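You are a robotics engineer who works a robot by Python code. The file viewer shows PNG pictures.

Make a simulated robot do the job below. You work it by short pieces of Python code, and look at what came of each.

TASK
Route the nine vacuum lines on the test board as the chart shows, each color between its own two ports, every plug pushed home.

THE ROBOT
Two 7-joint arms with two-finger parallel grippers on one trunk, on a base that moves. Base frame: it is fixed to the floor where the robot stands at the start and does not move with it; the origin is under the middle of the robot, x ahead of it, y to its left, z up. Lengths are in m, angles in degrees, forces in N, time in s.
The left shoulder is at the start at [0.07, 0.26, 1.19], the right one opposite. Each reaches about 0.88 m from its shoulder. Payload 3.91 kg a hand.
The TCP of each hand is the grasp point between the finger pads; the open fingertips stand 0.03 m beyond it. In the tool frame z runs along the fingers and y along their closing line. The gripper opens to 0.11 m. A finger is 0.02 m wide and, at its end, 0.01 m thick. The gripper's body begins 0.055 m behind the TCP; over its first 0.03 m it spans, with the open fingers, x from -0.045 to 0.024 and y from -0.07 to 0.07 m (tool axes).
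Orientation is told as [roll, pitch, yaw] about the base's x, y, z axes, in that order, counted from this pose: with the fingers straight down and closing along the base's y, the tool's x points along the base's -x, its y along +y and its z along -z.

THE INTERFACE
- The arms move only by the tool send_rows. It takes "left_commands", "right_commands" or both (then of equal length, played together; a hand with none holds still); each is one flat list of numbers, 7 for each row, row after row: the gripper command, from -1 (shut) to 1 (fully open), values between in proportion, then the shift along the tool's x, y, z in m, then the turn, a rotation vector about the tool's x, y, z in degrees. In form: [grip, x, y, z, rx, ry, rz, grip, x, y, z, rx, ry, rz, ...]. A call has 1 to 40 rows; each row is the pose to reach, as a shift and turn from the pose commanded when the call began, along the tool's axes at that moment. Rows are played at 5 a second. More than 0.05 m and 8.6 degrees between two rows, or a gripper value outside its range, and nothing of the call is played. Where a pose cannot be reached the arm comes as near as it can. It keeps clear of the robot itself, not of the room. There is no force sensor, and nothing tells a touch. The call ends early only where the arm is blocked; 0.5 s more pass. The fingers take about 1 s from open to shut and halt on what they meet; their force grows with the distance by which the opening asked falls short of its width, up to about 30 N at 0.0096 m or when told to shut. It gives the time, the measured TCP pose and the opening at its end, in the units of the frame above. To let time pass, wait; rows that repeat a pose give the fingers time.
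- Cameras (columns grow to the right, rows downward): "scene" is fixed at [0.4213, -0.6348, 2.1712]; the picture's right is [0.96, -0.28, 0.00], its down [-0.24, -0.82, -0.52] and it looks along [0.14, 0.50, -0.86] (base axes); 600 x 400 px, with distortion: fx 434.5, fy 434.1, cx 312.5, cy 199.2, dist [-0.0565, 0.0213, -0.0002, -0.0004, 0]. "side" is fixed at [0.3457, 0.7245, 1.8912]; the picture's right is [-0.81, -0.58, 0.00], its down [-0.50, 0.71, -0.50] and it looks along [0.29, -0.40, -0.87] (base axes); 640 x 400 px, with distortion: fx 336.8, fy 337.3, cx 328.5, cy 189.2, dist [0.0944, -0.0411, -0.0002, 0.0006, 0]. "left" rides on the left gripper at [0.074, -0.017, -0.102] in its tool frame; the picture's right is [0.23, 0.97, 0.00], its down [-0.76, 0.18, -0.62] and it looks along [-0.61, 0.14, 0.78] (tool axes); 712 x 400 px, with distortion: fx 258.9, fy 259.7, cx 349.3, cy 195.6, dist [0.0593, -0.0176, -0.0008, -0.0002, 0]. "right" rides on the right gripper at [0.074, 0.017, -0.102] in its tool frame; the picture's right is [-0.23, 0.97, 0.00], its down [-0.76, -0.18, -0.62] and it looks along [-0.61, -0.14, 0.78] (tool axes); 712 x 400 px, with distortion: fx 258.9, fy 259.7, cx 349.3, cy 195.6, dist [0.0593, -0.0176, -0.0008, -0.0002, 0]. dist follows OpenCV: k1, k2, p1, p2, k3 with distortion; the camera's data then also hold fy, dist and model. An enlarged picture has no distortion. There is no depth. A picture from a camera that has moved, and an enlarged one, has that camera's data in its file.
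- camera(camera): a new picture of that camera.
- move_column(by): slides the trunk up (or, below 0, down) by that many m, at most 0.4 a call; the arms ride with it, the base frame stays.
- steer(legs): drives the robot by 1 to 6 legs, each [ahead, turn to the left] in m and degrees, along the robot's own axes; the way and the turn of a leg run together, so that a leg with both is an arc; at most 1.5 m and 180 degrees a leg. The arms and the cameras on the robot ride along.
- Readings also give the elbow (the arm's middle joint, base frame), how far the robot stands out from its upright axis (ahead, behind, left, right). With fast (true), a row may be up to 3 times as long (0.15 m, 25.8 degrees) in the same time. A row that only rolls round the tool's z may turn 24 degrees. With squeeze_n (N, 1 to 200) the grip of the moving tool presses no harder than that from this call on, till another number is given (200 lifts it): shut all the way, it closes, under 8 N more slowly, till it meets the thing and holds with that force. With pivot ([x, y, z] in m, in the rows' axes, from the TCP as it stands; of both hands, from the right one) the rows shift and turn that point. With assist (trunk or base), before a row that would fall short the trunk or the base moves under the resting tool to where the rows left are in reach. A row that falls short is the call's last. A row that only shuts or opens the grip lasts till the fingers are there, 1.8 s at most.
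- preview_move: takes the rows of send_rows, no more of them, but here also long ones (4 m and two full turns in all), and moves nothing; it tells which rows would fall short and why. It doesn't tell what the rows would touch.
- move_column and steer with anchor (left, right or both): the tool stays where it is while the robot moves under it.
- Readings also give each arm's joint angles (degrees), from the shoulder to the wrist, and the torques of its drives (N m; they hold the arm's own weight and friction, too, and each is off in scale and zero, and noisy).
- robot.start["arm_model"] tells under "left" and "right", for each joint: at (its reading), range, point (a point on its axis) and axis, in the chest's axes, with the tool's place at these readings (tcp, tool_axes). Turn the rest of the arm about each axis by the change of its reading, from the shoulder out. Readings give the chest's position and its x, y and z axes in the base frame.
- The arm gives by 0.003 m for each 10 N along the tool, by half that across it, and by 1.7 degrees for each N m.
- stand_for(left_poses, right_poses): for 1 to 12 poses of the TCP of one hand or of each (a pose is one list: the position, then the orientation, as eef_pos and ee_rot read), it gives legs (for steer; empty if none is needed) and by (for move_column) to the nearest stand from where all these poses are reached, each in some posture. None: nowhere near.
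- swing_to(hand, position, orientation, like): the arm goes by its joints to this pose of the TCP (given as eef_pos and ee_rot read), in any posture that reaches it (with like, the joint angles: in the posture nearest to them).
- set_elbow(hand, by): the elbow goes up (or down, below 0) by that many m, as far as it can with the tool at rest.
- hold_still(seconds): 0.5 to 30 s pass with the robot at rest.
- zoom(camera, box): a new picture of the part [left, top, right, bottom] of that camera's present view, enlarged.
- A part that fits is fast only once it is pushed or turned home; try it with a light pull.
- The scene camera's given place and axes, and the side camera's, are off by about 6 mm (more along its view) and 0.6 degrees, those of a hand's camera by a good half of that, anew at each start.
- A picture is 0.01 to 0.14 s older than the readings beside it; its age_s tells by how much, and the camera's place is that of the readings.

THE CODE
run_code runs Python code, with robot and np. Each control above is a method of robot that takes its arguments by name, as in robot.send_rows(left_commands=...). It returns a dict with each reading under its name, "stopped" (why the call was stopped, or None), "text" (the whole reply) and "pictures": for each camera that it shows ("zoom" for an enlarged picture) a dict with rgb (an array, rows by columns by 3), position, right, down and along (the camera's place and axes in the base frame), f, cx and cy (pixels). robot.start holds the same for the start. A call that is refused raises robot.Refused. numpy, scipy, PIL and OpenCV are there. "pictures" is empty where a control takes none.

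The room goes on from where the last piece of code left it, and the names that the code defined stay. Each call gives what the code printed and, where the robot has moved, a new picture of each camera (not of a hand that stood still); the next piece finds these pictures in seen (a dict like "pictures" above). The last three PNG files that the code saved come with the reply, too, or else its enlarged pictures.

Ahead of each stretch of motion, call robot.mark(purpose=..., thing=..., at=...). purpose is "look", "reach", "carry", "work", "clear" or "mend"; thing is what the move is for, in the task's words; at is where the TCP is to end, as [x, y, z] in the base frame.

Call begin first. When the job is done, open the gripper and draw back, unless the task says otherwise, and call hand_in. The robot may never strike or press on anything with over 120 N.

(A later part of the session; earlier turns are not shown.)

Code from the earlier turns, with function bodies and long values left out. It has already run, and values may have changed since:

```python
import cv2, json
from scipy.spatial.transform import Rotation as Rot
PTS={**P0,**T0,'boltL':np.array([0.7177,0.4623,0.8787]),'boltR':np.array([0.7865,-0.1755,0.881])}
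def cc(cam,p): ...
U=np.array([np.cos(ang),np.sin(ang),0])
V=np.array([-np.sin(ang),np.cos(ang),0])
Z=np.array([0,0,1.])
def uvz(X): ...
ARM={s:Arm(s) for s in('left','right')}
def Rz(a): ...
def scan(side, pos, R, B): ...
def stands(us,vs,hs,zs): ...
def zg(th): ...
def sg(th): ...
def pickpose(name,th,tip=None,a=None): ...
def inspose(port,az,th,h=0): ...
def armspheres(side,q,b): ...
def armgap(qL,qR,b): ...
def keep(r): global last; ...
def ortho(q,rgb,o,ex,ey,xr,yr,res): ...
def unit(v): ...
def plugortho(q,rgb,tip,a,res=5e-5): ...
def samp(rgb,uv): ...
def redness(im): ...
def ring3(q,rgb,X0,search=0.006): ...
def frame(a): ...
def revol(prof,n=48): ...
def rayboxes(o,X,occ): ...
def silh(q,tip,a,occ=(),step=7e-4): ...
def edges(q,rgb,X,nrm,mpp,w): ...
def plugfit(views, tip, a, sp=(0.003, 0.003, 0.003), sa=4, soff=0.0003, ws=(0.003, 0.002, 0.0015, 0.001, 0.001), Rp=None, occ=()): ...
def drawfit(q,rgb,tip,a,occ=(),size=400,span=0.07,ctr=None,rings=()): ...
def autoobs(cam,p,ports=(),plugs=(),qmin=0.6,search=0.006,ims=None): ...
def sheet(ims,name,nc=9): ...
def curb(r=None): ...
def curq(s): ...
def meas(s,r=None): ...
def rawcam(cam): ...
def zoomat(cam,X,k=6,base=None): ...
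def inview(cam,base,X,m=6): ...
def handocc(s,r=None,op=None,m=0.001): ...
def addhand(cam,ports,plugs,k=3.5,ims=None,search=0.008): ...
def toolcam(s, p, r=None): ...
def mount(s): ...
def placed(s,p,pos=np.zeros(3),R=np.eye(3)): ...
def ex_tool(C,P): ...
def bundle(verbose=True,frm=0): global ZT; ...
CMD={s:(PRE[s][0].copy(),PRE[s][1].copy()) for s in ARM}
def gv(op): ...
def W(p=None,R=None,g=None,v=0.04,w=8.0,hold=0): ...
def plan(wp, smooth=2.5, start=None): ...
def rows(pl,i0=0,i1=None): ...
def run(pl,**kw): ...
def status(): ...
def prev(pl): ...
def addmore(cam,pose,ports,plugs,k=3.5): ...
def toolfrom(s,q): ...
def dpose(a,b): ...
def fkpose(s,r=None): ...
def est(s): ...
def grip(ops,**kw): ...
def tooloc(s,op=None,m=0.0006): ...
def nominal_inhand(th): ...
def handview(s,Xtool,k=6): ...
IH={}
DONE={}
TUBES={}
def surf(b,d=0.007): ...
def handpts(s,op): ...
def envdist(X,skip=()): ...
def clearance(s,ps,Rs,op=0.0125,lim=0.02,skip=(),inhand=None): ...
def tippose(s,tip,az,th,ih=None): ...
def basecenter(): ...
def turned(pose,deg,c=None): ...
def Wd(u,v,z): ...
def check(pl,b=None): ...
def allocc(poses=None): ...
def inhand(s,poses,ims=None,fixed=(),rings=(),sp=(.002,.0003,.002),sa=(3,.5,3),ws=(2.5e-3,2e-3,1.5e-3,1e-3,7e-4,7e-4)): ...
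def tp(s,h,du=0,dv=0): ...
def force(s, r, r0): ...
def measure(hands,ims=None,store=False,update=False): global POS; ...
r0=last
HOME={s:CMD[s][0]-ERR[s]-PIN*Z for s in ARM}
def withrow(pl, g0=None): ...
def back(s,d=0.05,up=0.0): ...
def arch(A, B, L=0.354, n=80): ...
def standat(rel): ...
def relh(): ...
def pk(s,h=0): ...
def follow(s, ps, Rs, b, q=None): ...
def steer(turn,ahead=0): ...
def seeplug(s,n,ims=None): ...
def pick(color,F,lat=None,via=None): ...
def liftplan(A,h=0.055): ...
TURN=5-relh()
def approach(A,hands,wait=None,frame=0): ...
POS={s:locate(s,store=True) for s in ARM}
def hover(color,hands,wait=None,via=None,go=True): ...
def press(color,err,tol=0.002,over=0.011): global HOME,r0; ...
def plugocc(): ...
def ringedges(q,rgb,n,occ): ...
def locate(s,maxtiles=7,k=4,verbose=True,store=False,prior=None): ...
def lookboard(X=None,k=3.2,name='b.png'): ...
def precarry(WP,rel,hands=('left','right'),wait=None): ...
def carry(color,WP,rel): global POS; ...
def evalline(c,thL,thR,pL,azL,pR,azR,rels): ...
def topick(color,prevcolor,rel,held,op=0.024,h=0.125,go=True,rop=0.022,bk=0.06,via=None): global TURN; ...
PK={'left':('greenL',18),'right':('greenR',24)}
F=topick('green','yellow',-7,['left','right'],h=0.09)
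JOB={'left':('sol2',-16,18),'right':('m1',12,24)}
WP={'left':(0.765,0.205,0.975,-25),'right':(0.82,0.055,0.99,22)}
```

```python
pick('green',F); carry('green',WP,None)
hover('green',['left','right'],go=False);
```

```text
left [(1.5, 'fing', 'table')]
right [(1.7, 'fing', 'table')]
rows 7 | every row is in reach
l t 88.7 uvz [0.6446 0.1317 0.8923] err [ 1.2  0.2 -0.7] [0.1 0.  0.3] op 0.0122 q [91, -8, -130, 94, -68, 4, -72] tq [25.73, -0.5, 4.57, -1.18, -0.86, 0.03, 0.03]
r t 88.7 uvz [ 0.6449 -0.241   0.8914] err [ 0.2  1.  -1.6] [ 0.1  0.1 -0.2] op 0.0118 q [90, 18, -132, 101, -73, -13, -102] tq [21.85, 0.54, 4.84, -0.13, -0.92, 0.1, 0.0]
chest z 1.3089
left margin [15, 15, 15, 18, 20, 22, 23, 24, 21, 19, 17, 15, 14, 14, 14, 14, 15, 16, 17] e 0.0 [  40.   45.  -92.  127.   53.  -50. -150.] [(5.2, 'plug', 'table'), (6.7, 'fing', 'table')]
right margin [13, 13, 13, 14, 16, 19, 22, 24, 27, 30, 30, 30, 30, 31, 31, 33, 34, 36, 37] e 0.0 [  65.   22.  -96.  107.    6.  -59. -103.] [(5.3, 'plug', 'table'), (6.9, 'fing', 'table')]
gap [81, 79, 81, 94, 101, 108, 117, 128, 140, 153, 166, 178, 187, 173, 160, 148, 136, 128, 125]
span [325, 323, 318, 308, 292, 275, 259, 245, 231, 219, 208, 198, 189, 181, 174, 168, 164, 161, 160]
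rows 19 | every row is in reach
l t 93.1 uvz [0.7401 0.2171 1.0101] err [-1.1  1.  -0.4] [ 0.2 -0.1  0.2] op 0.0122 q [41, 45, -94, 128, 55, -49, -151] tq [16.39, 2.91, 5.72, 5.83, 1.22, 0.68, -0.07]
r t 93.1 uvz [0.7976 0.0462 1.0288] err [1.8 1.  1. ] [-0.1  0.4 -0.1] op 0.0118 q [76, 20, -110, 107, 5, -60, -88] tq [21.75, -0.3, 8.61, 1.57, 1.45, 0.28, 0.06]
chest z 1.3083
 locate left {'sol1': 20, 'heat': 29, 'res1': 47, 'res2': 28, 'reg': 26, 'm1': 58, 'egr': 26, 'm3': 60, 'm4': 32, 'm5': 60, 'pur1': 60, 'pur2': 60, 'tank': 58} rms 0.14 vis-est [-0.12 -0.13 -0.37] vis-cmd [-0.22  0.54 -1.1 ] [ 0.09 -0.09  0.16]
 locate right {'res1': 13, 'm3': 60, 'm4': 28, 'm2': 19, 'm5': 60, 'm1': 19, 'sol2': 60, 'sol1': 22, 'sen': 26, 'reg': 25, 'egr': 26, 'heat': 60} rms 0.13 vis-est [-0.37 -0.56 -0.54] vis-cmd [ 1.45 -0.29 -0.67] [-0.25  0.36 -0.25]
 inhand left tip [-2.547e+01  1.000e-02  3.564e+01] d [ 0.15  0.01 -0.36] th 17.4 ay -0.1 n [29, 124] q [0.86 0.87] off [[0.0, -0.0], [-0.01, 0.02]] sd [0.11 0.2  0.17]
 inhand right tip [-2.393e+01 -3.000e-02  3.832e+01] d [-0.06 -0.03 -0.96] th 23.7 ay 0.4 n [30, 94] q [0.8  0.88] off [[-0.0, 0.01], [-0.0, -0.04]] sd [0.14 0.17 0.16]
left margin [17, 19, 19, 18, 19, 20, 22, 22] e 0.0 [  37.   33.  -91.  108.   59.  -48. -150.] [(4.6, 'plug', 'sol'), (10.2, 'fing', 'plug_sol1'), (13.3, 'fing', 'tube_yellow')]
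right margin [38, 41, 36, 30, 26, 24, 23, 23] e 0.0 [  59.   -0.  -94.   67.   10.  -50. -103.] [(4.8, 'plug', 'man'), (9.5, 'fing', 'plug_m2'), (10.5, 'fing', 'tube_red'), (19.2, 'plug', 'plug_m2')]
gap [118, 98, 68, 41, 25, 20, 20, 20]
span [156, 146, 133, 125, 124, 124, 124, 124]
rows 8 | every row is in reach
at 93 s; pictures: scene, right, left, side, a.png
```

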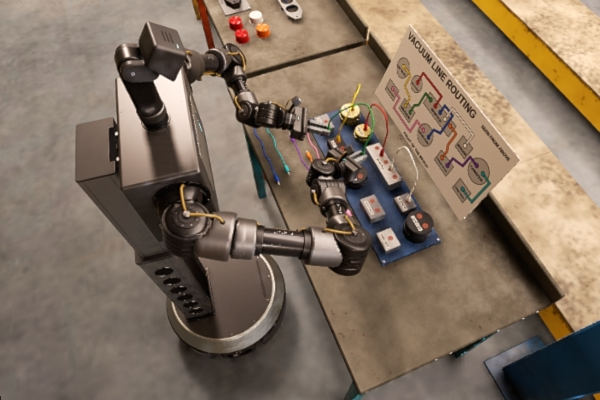

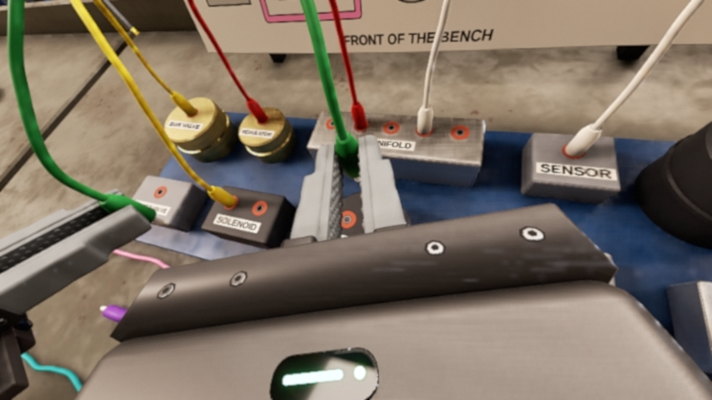

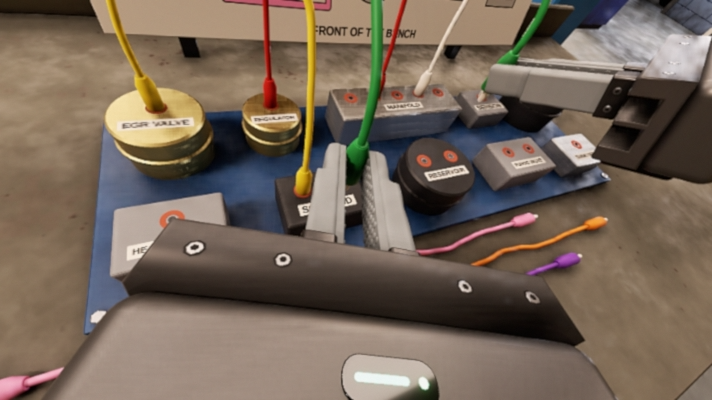

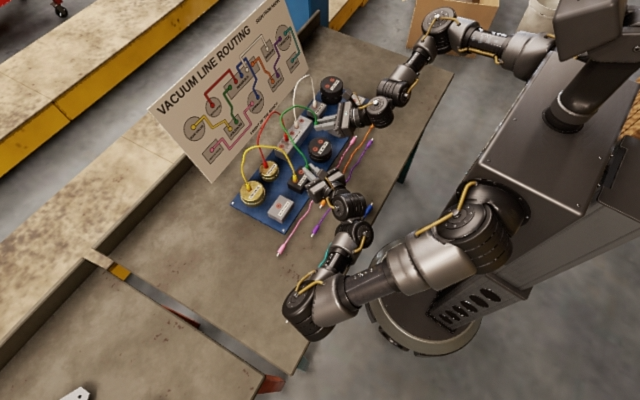

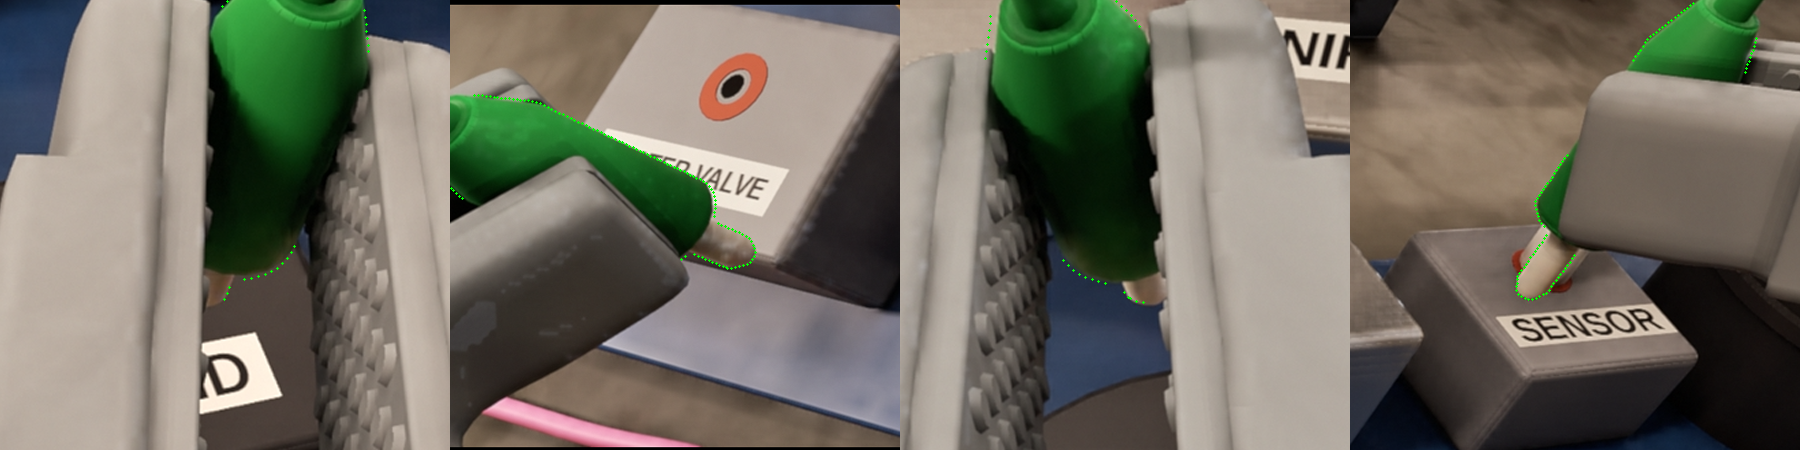

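```python
print(last['left_elbow'],last['right_elbow'])
hover('green',['left','right'])
ims=[];err=measure(ARM,ims);sheet(ims,'a.png',4); lookboard(PTS['sol2']+0.06*U-0.03*V+0.08*Z,k=4)
```

```text
[0.4605, 0.6286, 1.0873] [0.618, -0.238, 1.2058]
left margin [17, 19, 19, 18, 19, 20, 22, 22] e 0.0 [  37.   33.  -91.  108.   59.  -48. -150.] [(4.6, 'plug', 'sol'), (10.2, 'fing', 'plug_sol1'), (13.3, 'fing', 'tube_yellow')]
right margin [38, 41, 36, 30, 26, 24, 23, 23] e 0.0 [  59.   -0.  -94.   67.   10.  -50. -103.] [(4.8, 'plug', 'man'), (9.5, 'fing', 'plug_m2'), (10.5, 'fing', 'tube_red'), (19.2, 'plug', 'plug_m2')]
gap [118, 98, 68, 41, 25, 20, 20, 20]
span [156, 146, 133, 125, 124, 124, 124, 124]
rows 8 | every row is in reach
l t 95.2 uvz [0.787  0.1872 0.946 ] err [0.1 0.5 0.1] [ 0.1  0.1 -0.2] op 0.0121 q [37, 33, -90, 108, 59, -48, -149] tq [18.96, 1.27, 5.48, 5.64, 1.07, 0.56, 0.01]
r t 95.2 uvz [0.9005 0.1217 0.9597] err [0.3 0.7 1.3] [ 0.5 -0.1  0.3] op 0.0118 q [67, -1, -106, 68, 4, -51, -84] tq [22.92, -2.76, 7.58, 1.2, 1.53, 0.15, -0.01]
chest z 1.3083
 locate left {'sol2': 15, 'sol1': 26, 'res1': 31, 'res2': 16, 'heat': 60, 'reg': 27, 'm1': 25, 'egr': 26} rms 0.2 vis-est [0.05 0.13 0.25] vis-cmd [0.54 0.03 0.03] [ 0.08  0.05 -0.14]
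 locate right {'m1': 15, 'm2': 23, 'm3': 60, 'm4': 20, 'reg': 26, 'm5': 60, 'egr': 26, 'heat': 16} rms 0.16 vis-est [-0.06 -0.46  0.13] vis-cmd [-0.04  0.49  1.23] [ 0.49 -0.29  0.3 ]
 inhand left tip [-25.88  -0.    36.01] d [-0.41 -0.01  0.37] th 17.6 ay 0.1 n [28, 0] q [0.82 0.  ] off [[-0.0, -0.0], [0.0, 0.0]] sd [0.91 0.35 1.23]
left tip-port mm [ 0.72 -0.05  4.51] tilt [ 0.18 -0.14]
 inhand right tip [-24.2    0.1   38.59] d [-0.27  0.13  0.27] th 24.0 ay 0.4 n [28, 51] q [0.86 0.75] off [[0.0, -0.0], [0.01, -0.0]] sd [0.26 0.14 0.27]
right tip-port mm [0.28 0.84 6.04] tilt [0.58 0.57]
at 95 s; pictures: scene, right, left, side, a.png, b.png
```

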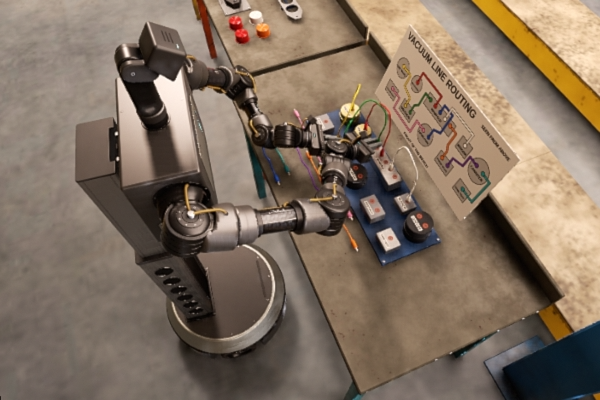

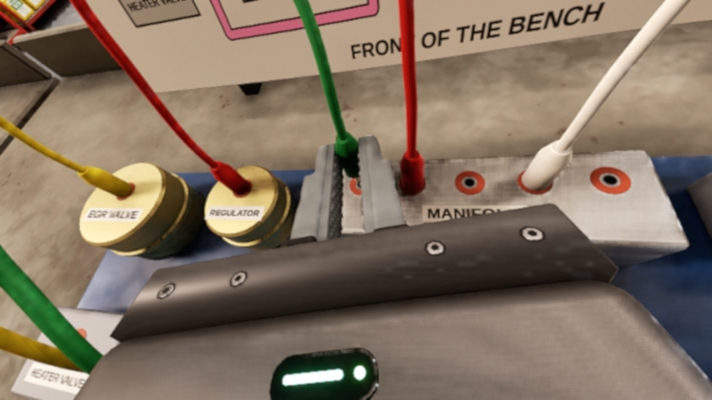

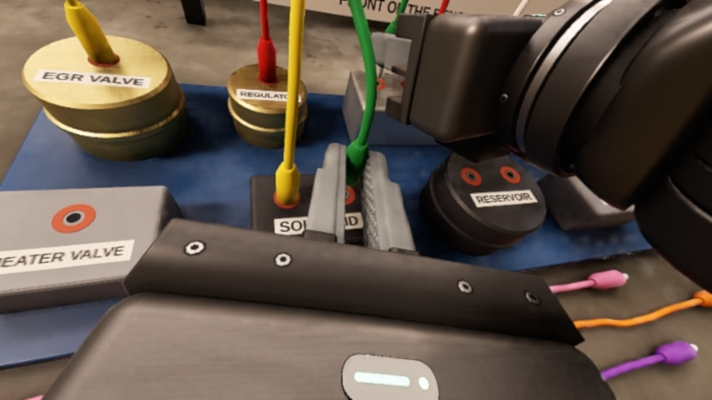

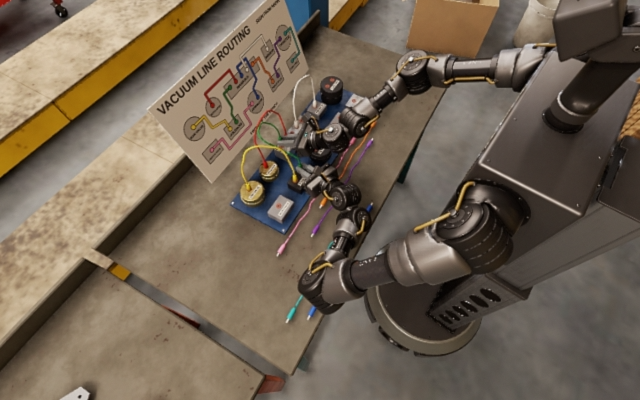

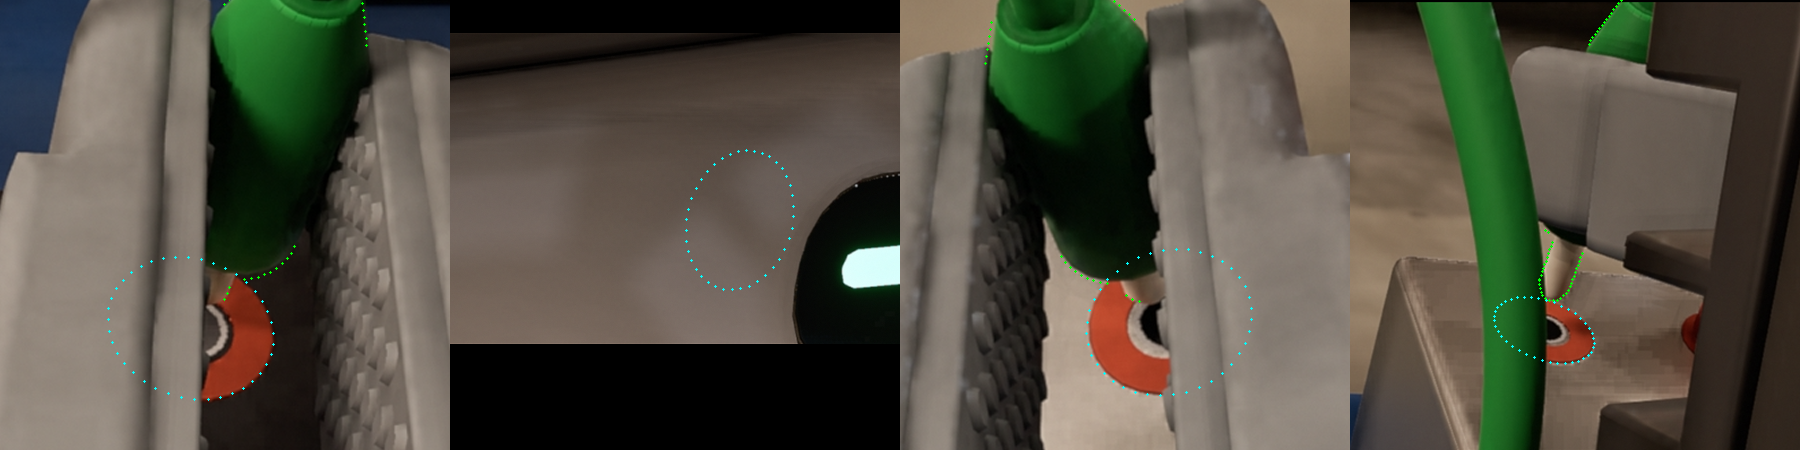

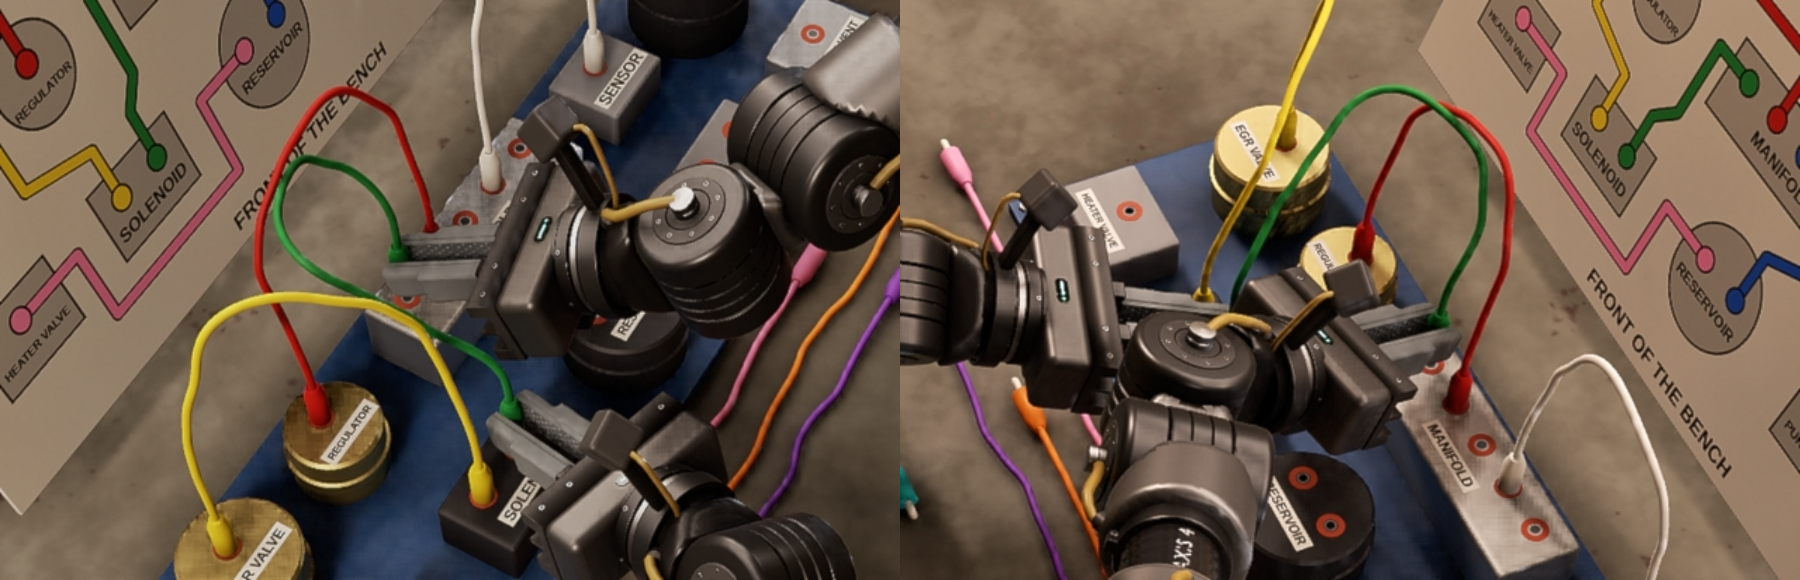

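```python
def blend(err): return {s:0.5*(e+POS[s][0]+POS[s][1]@IH[s][0]-PTS[JOB[s][0]]) for s,e in err.items()}
def seated(hands):
    for s in hands: p,R=POS[s]; print(s,'depth by first fit',(uvz(p+R@IH[s][0]-PTS[JOB[s][0]])*1e3).round(2))
press('green',blend(err),over=0.012)
ims=[];measure(ARM,ims);sheet(ims,'a.png',4);seated(ARM)
```

```text
l t 97.3 uvz [0.7858 0.1868 0.9279] err [-0.4  0.1 10.7] [-0.3 -1.3  0. ] op 0.0122 q [36, 32, -90, 104, 58, -44, -147] tq [4.41, 1.45, -1.77, 0.91, -2.47, -1.56, 0.11]
r t 97.3 uvz [0.8998 0.1217 0.9401] err [-0.2  1.5 11.9] [ 0.9 -1.6  0. ] op 0.0118 q [66, -3, -110, 63, 9, -49, -85] tq [8.05, -1.62, 0.03, 0.98, -2.56, 0.92, 0.07]
chest z 1.3093
push force [array([ -1.2,  -5.9, -19. ]), array([  0.5,   2.2, -21.5])]
l t 98.2 uvz [0.7879 0.1878 0.9285] err [ 1.6  1.1 -2.2] [ 0.2  0.4 -0.2] op 0.0121 q [36, 32, -90, 106, 58, -46, -148] tq [21.69, 1.72, 7.05, 7.81, 2.23, 1.3, 0.0]
r t 98.2 uvz [0.9003 0.1216 0.9403] err [ 0.3  1.5 -1.4] [ 0.2 -0.1  0.3] op 0.0118 q [66, -2, -108, 65, 7, -50, -84] tq [23.34, -2.74, 6.9, 1.02, 1.78, 0.13, 0.01]
chest z 1.3071
pull force [array([-5.1,  3.8,  8.1]), array([ 0.3, -0. ,  0.7])]
 locate left {'sol1': 24, 'heat': 60, 'reg': 29, 'egr': 26} rms 0.17 vis-est [-0.54  0.04  0.36] vis-cmd [ 0.77 -0.11 -2.63] [ 0.23  0.22 -0.15]
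 locate right {'m2': 23, 'm3': 59, 'm4': 26, 'reg': 23, 'm5': 60, 'egr': 26, 'heat': 43} rms 0.15 vis-est [ 0.13 -0.86  0.7 ] vis-cmd [-0.04  0.86 -0.52] [ 0.2  -0.54  0.28]
 inhand left tip [-2.576e+01 -3.000e-02  3.604e+01] d [-0.29 -0.03  0.4 ] th 17.7 ay -0.0 n [26, 0] q [0.5 0. ] off [[-0.0, -0.0], [0.0, 0.0]] sd [1.19 0.38 1.25]
left tip-port mm [  0.3   -0.07 -13.41] tilt [0.13 0.08]
 inhand right tip [-23.7    0.08  38.52] d [0.23 0.11 0.2 ] th 25.0 ay 0.4 n [29, 48] q [0.72 0.4 ] off [[0.0, -0.0], [0.01, 0.01]] sd [0.29 0.16 0.38]
right tip-port mm [  0.37   0.18 -11.85] tilt [1.78 0.52]
left depth by first fit [ 1.000e-02 -2.000e-02 -1.301e+01]
right depth by first fit [  0.08   0.23 -11.98]
at 98 s; pictures: scene, right, left, side, a.png
```

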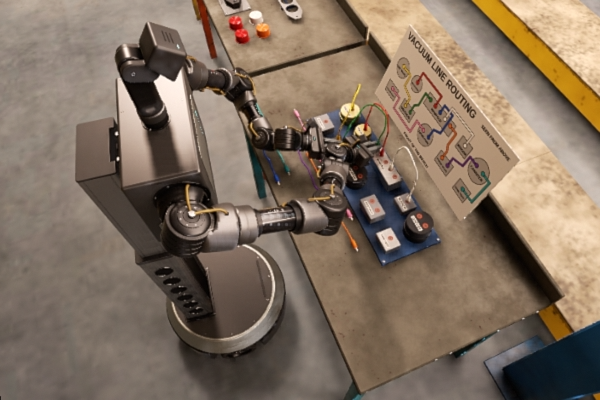

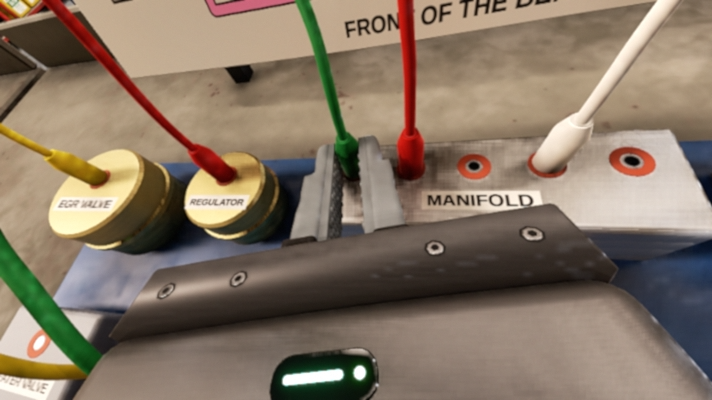

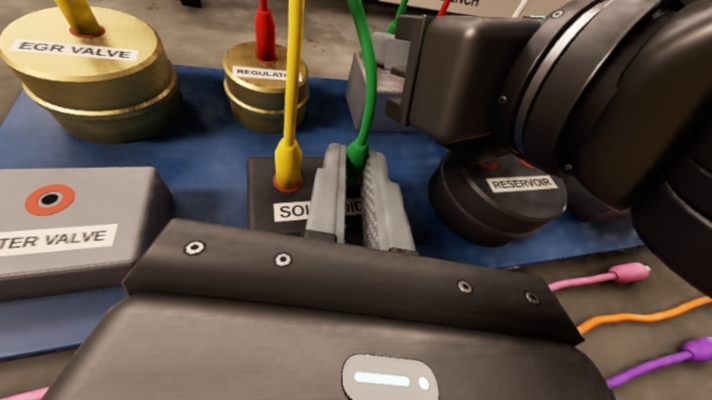

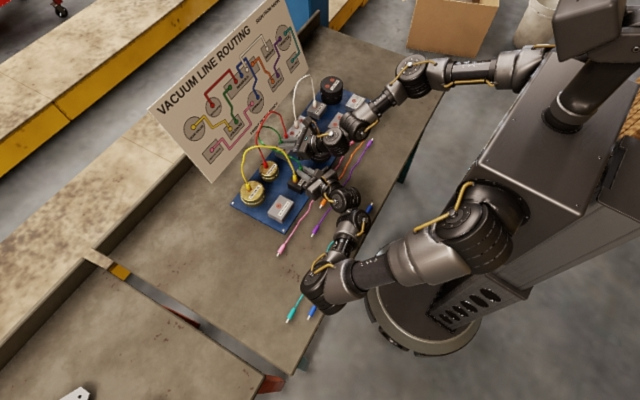

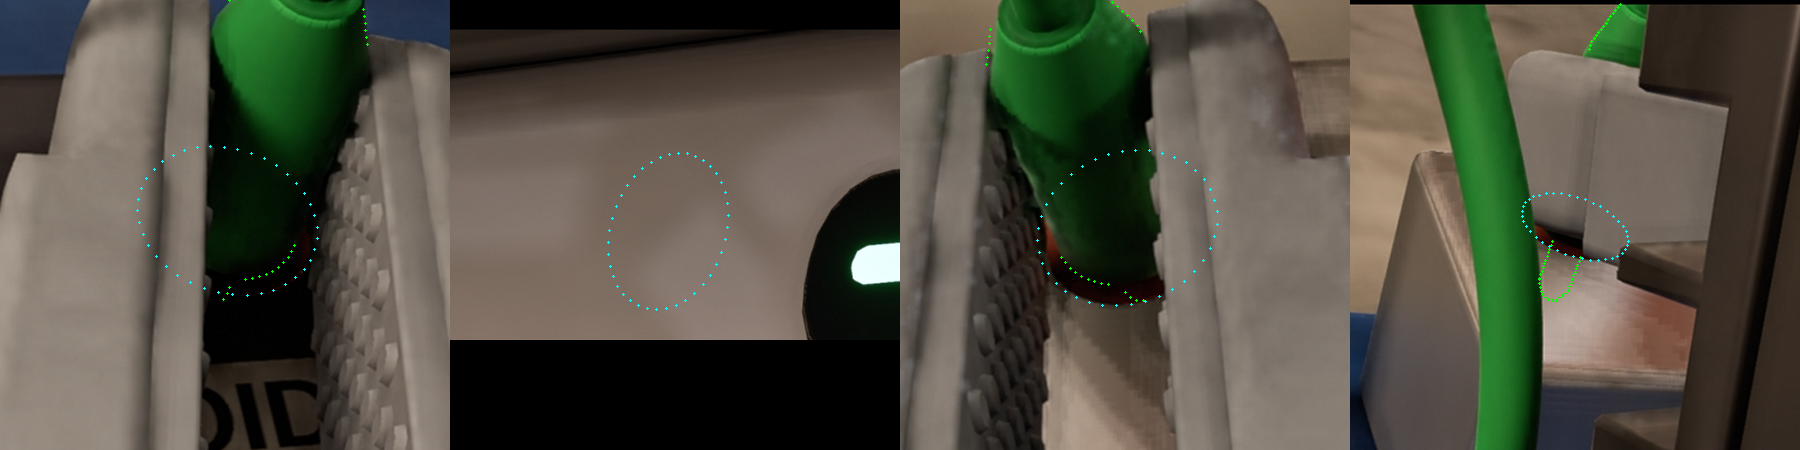

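```python
def seatfit(n,cams=('scene','side'),ims=None,poses=None):
    occ=allocc(poses); out=[]; Rb=np.stack([U,V,Z],1)
    occ=occ+[(PTS[n],Rb,[(-.02,.02),(-.02,.02),(-.03,0.0012)])]+[o for o in plugocc() if np.linalg.norm(o[0]-PTS[n])>1e-6]
    for c in cams:
        z=zoomat(c,PTS[n]+0.016*Z,6); q=cc(c,z)
        f=plugfit([(q,z['rgb'])],PTS[n]-0.0125*Z,-Z,sp=(5e-5,5e-5,.003),sa=0.3,soff=3e-5,ws=(2.5e-3,2e-3,1.5e-3,1e-3,1e-3),Rp=Rb,occ=occ)
        out.append((c,round(float(f['tip'][2]-PTS[n][2])*1e3,2),f['n'][0],round(f['q'][0],2)))
        if ims is not None: im=drawfit(q,z['rgb'],f['tip'],f['a'],occ,size=260,span=0.06,ctr=PTS[n]+0.015*Z); cv2.putText(im,n+' '+c,(3,14),0,.5,(255,255,0)); ims.append(im)
    print(n,out); return out
ims=[]
for n in['m1','sol2','m2','m4','reg','sen','egr','sol1']: seatfit(n,ims=ims,poses=POS)
sheet(ims,'a.png',6)
```

```text
m1 [('scene', -15.14, 22, 0.95), ('side', -15.16, 24, 0.96)]
Traceback (most recent call last):
  File "code57", line 12, in <module>
    for n in['m1','sol2','m2','m4','reg','sen','egr','sol1']: seatfit(n,ims=ims,poses=POS)
                                                              ~~~~~~~^^^^^^^^^^^^^^^^^^^^^
  File "code57", line 7, in seatfit
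    f=plugfit([(q,z['rgb'])],PTS[n]-0.0125*Z,-Z,sp=(5e-5,5e-5,.003),sa=0.3,soff=3e-5,ws=(2.5e-3,2e-3,1.5e-3,1e-3,1e-3),Rp=Rb,occ=occ)
  File "code16", line 73, in plugfit
    A=np.vstack(A);b=np.concatenate(b);W=np.concatenate(W);vi=np.concatenate(vi)
ValueError: need at least one array to concatenate
at 98 s; pictures: 725_zoom.png, 727_zoom.png, 729_zoom.png
```

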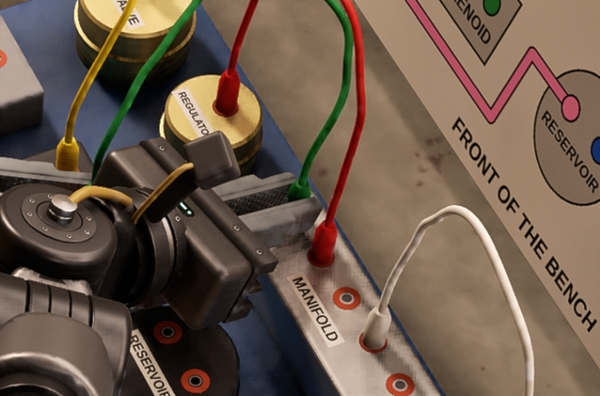

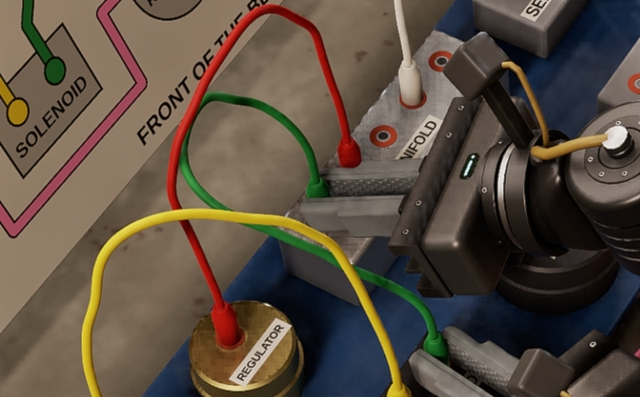

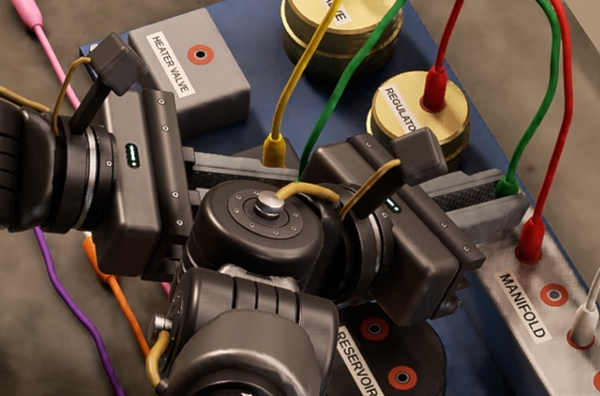

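```python
run(plan({'right':[W(HOME['right']+0.0032*Z,v=0.003)]},smooth=0.5)); print(force('right',last,r0))
ims=[];measure(['right'],ims);sheet(ims,'a.png',2);seated(ARM)
```

```text
l t 98.6 uvz [0.7881 0.1878 0.9289] err [ 1.8  1.  -1.8] [ 0.2  0.7 -0. ] op 0.0121 q [36, 33, -90, 106, 57, -46, -148] tq [24.38, 1.84, 8.37, 7.95, 2.91, 1.52, -0.14]
r t 98.6 uvz [0.9005 0.1217 0.9405] err [ 0.5  1.5 -2.9] [0.1 0.1 0.2] op 0.0118 q [66, -2, -108, 65, 6, -50, -84] tq [27.29, -3.06, 8.81, 0.85, 2.72, -0.13, 0.05]
chest z 1.3075
[ 0.8 -0.6  5.6]
 locate left {'sol1': 26, 'heat': 60, 'reg': 28, 'egr': 26} rms 0.17 vis-est [-0.3  -0.52  0.36] vis-cmd [ 0.99 -0.16 -2.05] [ 0.23  0.6  -0.14]
 locate right {'m2': 26, 'm3': 60, 'm4': 26, 'reg': 26, 'm5': 60, 'egr': 26, 'heat': 41} rms 0.17 vis-est [ 0.36 -0.57  0.5 ] vis-cmd [ 0.28  0.93 -1.96] [ 0.02 -0.02  0.35]
 inhand right tip [-23.85   0.08  38.58] d [0.08 0.11 0.26] th 24.8 ay 0.4 n [29, 50] q [0.72 0.42] off [[0.0, -0.0], [0.01, 0.01]] sd [0.29 0.16 0.33]
right tip-port mm [  0.35   0.17 -12.01] tilt [1.09 0.31]
left depth by first fit [  0.    -0.06 -12.6 ]
right depth by first fit [  0.06   0.21 -11.97]
at 99 s; pictures: scene, side, a.png
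```

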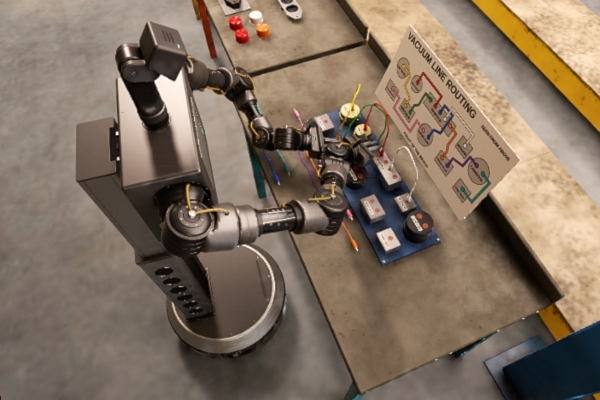

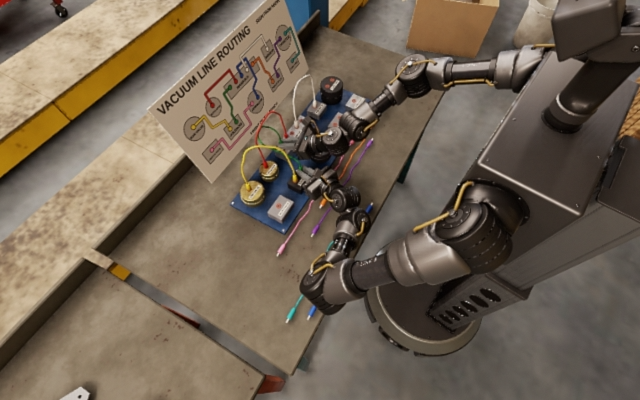

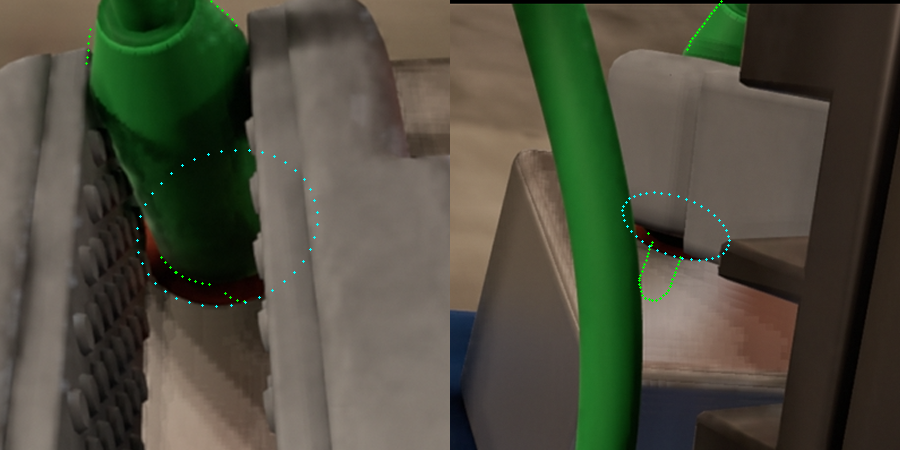

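```python
DONE.update(m1='green',sol2='green'); TUBES['green']=arch(PTS['m1'],PTS['sol2'],0.354)
def topick(color,prevcolor,rel,held,op=0.023,h=0.125,go=True,rop=0.019,bk=0.06,via=None):
    global TURN
    TURN=0 if rel is None else rel-relh()
    A={s:turned(pk(s,h),-TURN) for s in ARM}
    bk=bk if isinstance(bk,dict) else {s:bk for s in ARM}
    wp={s:[W(back(s,bk[s]),g=rop,v=0.025) if s in held else W()]+([W(*via[s])] if via else [])+[W(*A[s])] for s in ARM}
    ih=dict(IH); IH.clear()
    pl=withrow(plan(wp))
    for s in ARM: pl[s][2][-6:]=gv(op)
    check(pl)
    for s in ARM: print(s,'by row',[(c[0][0],c[0][1][:3],c[0][2]) if c else '' for c in [clearance(s,p,R,op=rop,lim=0.03) for p,R in zip(*pl[s][:2])]])
    r=prev(plan({s:wp[s]+[W(*turned(pk(s,0),-TURN))] for s in ARM})); r2=prev(pl)
    if TURN:
        for s in ARM: ps=[turned(A[s],a) for a in np.linspace(0,TURN,10)]; print(' sweep',clearance(s,[p for p,_ in ps],[R for _,R in ps],op=op,lim=0.05)[:4])
    if not go or 'every row' not in r['text'] or 'every row' not in r2['text']: IH.update(ih); print('NOT RUN'); return None
    robot.mark(purpose='clear',thing=prevcolor+' vacuum line',at=A['left'][0].round(3).tolist())
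    run(pl)
    if TURN: robot.mark(purpose='reach',thing=color+' vacuum line',at=pk('left')[0].round(3).tolist()); steer(TURN)
    ims=[];F={s:seeplug(s,PK[s][0],ims) for s in ARM};sheet(ims,'a.png',2); return F
PK={'left':('orangeL',24),'right':('orangeR',20)}
topick('orange','green',None,['left','right'],go=False,h=0.09,bk={'left':0.07,'right':0.10})
```

```text
left margin [23, 22, 19, 15, 10, 6, 3, 5, 17, 16, 16, 17, 18, 20, 22, 22, 21, 20, 18, 16, 15, 14] e 0.0001 [ 105.   -1. -133.  102.  -69.   13.  -78.] [(4.1, 'fing', 'plug_sol1'), (4.6, 'fing', 'plug_sol2'), (6.2, 'fing', 'sol'), (8.4, 'fing', 'tube_yellow'), (10.2, 'fing', 'tube_green')]
right margin [22, 23, 25, 27, 29, 31, 34, 37, 38, 39, 36, 34, 32, 30, 28, 26, 24, 22, 20, 17, 16, 15] e 0.0 [ 104.    7. -132.   99.  -69.    5. -100.] [(1.2, 'fing', 'plug_m2'), (3.6, 'fing', 'plug_m1'), (5.8, 'fing', 'tube_red'), (6.1, 'fing', 'man'), (9.0, 'fing', 'tube_green'), (13.0, 'box', 'res')]
gap [21, 22, 27, 35, 45, 57, 72, 89, 105, 121, 136, 140, 133, 125, 117, 110, 103, 99, 96, 94, 79, 73]
left by row [(2.6, 'fin', 'plug_sol2'), (2.7, 'fin', 'plug_sol2'), (6.3, 'fin', 'plug_sol2'), (15.3, 'fin', 'sol'), (21.1, 'fin', 'sol'), '', '', '', '', '', '', '', '', '', '', '', '', '', '', '', '', '']
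right by row [(1.7, 'fin', 'plug_m1'), (1.6, 'fin', 'plug_m1'), (7.7, 'fin', 'plug_m2'), (21.8, 'bod', 'tube_green'), '', '', '', '', '', '', '', '', '', '', '', '', '', '', '', '', '', '']
rows 24 | left hand would fall short: row 10 (row 10: the arm can't take that pose from this posture; short by 0.002 m and 6.0 degrees; the last pose is in reach with the trunk moved by -0.15 m; with assist the robot looks for a place from which the rows are in reach)
rows 22 | every row is in reach
NOT RUN
at 99 s; pictures: scene, side
```

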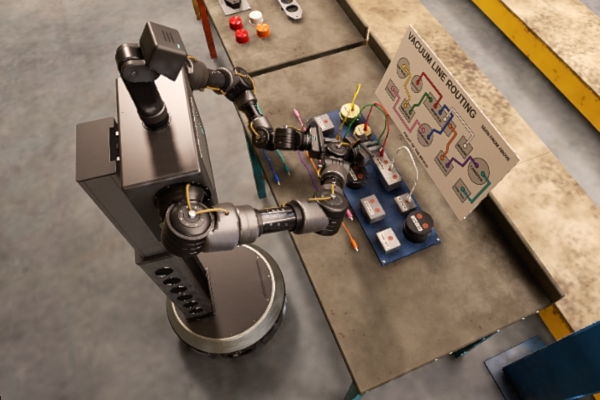

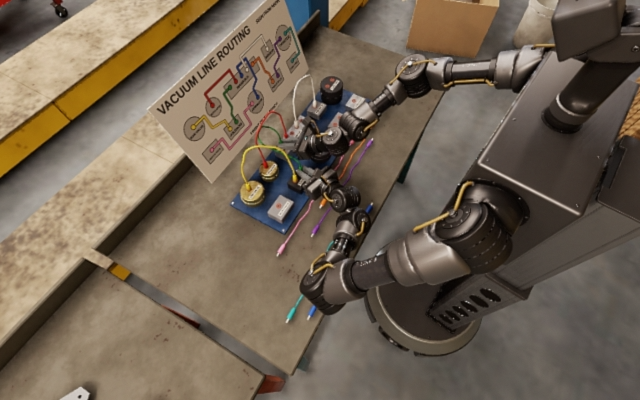

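```python
def pitched(s,d,deg,yaw=0,up=0):
    p,R=CMD[s]; return p-d*R[:,2]+up*Z, Rz(yaw)@Rot.from_rotvec(-np.radians(deg)*R[:,1]).as_matrix()@R
print(CMD['left'][1][:,2],pitched('left',0.08,20)[1][:,2])
via={'left':pitched('left',0.08,20,-10,0.01),'right':pitched('right',0.12,10,5,0)}
topick('orange','green',None,['left','right'],go=False,h=0.09,bk={'left':0.03,'right':0.05},via=via,rop=0.0185)
```

```text
[ 0.94127232 -0.15779784 -0.29850673] [ 0.78373125 -0.13191034 -0.6069308 ]
left margin [23, 23, 20, 18, 18, 21, 17, 15, 15, 16, 17, 18, 20, 22, 24, 23, 21, 20, 18, 16, 15, 14] e 0.0 [ 105.   -1. -133.  102.  -69.   13.  -78.] [(4.1, 'fing', 'plug_sol1'), (4.6, 'fing', 'plug_sol2'), (6.2, 'fing', 'sol'), (8.4, 'fing', 'tube_yellow'), (10.2, 'fing', 'tube_green')]
right margin [22, 23, 24, 27, 29, 31, 33, 34, 35, 35, 35, 33, 32, 30, 28, 26, 24, 22, 20, 17, 16, 15] e 0.0 [ 104.    7. -132.   99.  -69.    5. -100.] [(1.2, 'fing', 'plug_m2'), (3.6, 'fing', 'plug_m1'), (5.8, 'fing', 'tube_red'), (6.1, 'fing', 'man'), (9.0, 'fing', 'tube_green'), (13.0, 'box', 'res')]
gap [21, 22, 26, 35, 45, 55, 66, 80, 94, 109, 124, 126, 120, 113, 107, 101, 97, 94, 93, 91, 78, 73]
left by row [(2.4, 'fin', 'plug_sol2'), (2.4, 'fin', 'plug_sol2'), (4.5, 'fin', 'plug_sol2'), (13.5, 'fin', 'plug_sol1'), (18.9, 'fin', 'sol'), (29.7, 'fin', 'sol'), '', '', '', '', '', '', '', '', '', '', '', '', '', '', '', '']
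right by row [(1.4, 'fin', 'plug_m1'), (1.4, 'fin', 'plug_m1'), (7.6, 'fin', 'plug_m2'), (21.0, 'bod', 'tube_green'), '', '', '', '', '', '', '', '', '', '', '', '', '', '', '', '', '', '']
rows 23 | every row is in reach
rows 22 | every row is in reach
NOT RUN
at 99 s; pictures: scene, side
```

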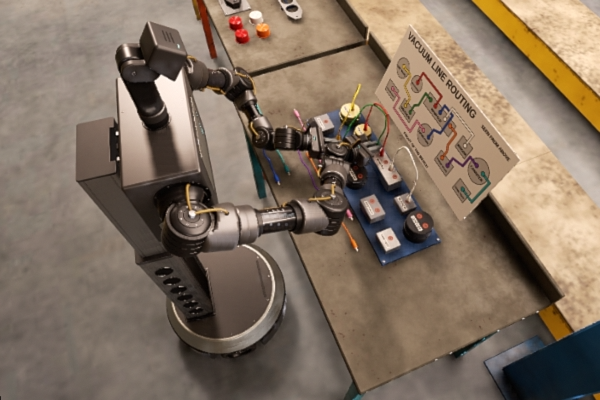

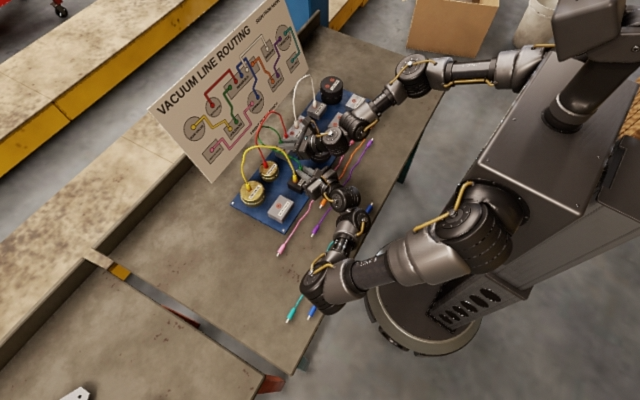

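```python
F=topick('orange','green',None,['left','right'],h=0.09,bk={'left':0.03,'right':0.05},via=via,rop=0.0185); lookboard(PTS['m3']-0.05*U+0.08*Z)
JOB={'left':('m5',-12,24),'right':('pur1',22,20)}
WP={'left':(0.81,0.045,0.99,-22),'right':(0.76,-0.115,0.975,28)}
precarry(WP,None)
```

```text
left margin [23, 23, 20, 18, 18, 21, 17, 15, 15, 16, 17, 18, 20, 22, 24, 23, 21, 20, 18, 16, 15, 14] e 0.0 [ 105.   -1. -133.  102.  -69.   13.  -78.] [(4.1, 'fing', 'plug_sol1'), (4.6, 'fing', 'plug_sol2'), (6.2, 'fing', 'sol'), (8.4, 'fing', 'tube_yellow'), (10.2, 'fing', 'tube_green')]
right margin [22, 23, 24, 27, 29, 31, 33, 34, 35, 35, 35, 33, 32, 30, 28, 26, 24, 22, 20, 17, 16, 15] e 0.0 [ 104.    7. -132.   99.  -69.    5. -100.] [(1.2, 'fing', 'plug_m2'), (3.6, 'fing', 'plug_m1'), (5.8, 'fing', 'tube_red'), (6.1, 'fing', 'man'), (9.0, 'fing', 'tube_green'), (13.0, 'box', 'res')]
gap [21, 22, 26, 35, 45, 55, 66, 80, 94, 109, 124, 126, 120, 113, 107, 101, 97, 94, 93, 91, 78, 73]
left by row [(2.4, 'fin', 'plug_sol2'), (2.4, 'fin', 'plug_sol2'), (4.5, 'fin', 'plug_sol2'), (13.5, 'fin', 'plug_sol1'), (18.9, 'fin', 'sol'), (29.7, 'fin', 'sol'), '', '', '', '', '', '', '', '', '', '', '', '', '', '', '', '']
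right by row [(1.4, 'fin', 'plug_m1'), (1.4, 'fin', 'plug_m1'), (7.6, 'fin', 'plug_m2'), (21.0, 'bod', 'tube_green'), '', '', '', '', '', '', '', '', '', '', '', '', '', '', '', '', '', '']
rows 23 | every row is in reach
rows 22 | every row is in reach
l t 104.2 uvz [0.6976 0.2118 0.9824] err [ 0.2 -0.1 -0.4] [-0.   0.3  0.3] op 0.0231 q [103, 1, -130, 101, -72, 12, -79] tq [27.28, 0.27, 4.55, -2.55, -1.32, 0.02, 0.03]
r t 104.2 uvz [ 0.7014 -0.1568  0.9816] err [ 2.8  1.7 -1.5] [ 0.3 -0.2  0.4] op 0.0229 q [101, 9, -125, 97, -75, 2, -102] tq [23.49, 0.49, 5.19, -1.69, -0.84, 0.25, -0.02]
chest z 1.3092
 see left orangeL d [-0.3  0.1 -0. ] yaw 0.1 q 1.0 est-cmd [ 0.76  0.17 -0.2 ]
 see right orangeR d [-3.1  -2.15  0.  ] yaw -0.5 q 0.96 est-cmd [ 2.4   1.25 -1.16]
rows 27 | every row is in reach
left [14, 14, 14, 14, 14, 15, 17, 19, 21, 23, 24, 26, 27, 29, 29, 29, 29, 30, 31, 35, 37, 35, 32, 29, 28, 27, 27] [  61.    4. -102.   68.   13.  -60.  -92.]
right [15, 15, 15, 15, 15, 16, 18, 21, 24, 27, 30, 32, 30, 28, 27, 26, 25, 25, 25, 26, 28, 32, 35, 38, 42, 44, 45] [  47.   34.  -94.   99.   26.  -34. -123.]
gap [73, 72, 72, 72, 73, 87, 102, 108, 117, 128, 140, 154, 167, 180, 193, 184, 171, 158, 145, 124, 92, 56, 32, 22, 20, 20, 20]
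left [(1.8, 'fing', 'plug_m4'), (4.1, 'fing', 'man'), (6.2, 'fing', 'tube_white'), (11.5, 'box', 'res'), (25.5, 'body', 'res')]
right [(4.3, 'fing', 'pur')]
at 104 s; pictures: scene, right, left, side, a.png, b.png
```

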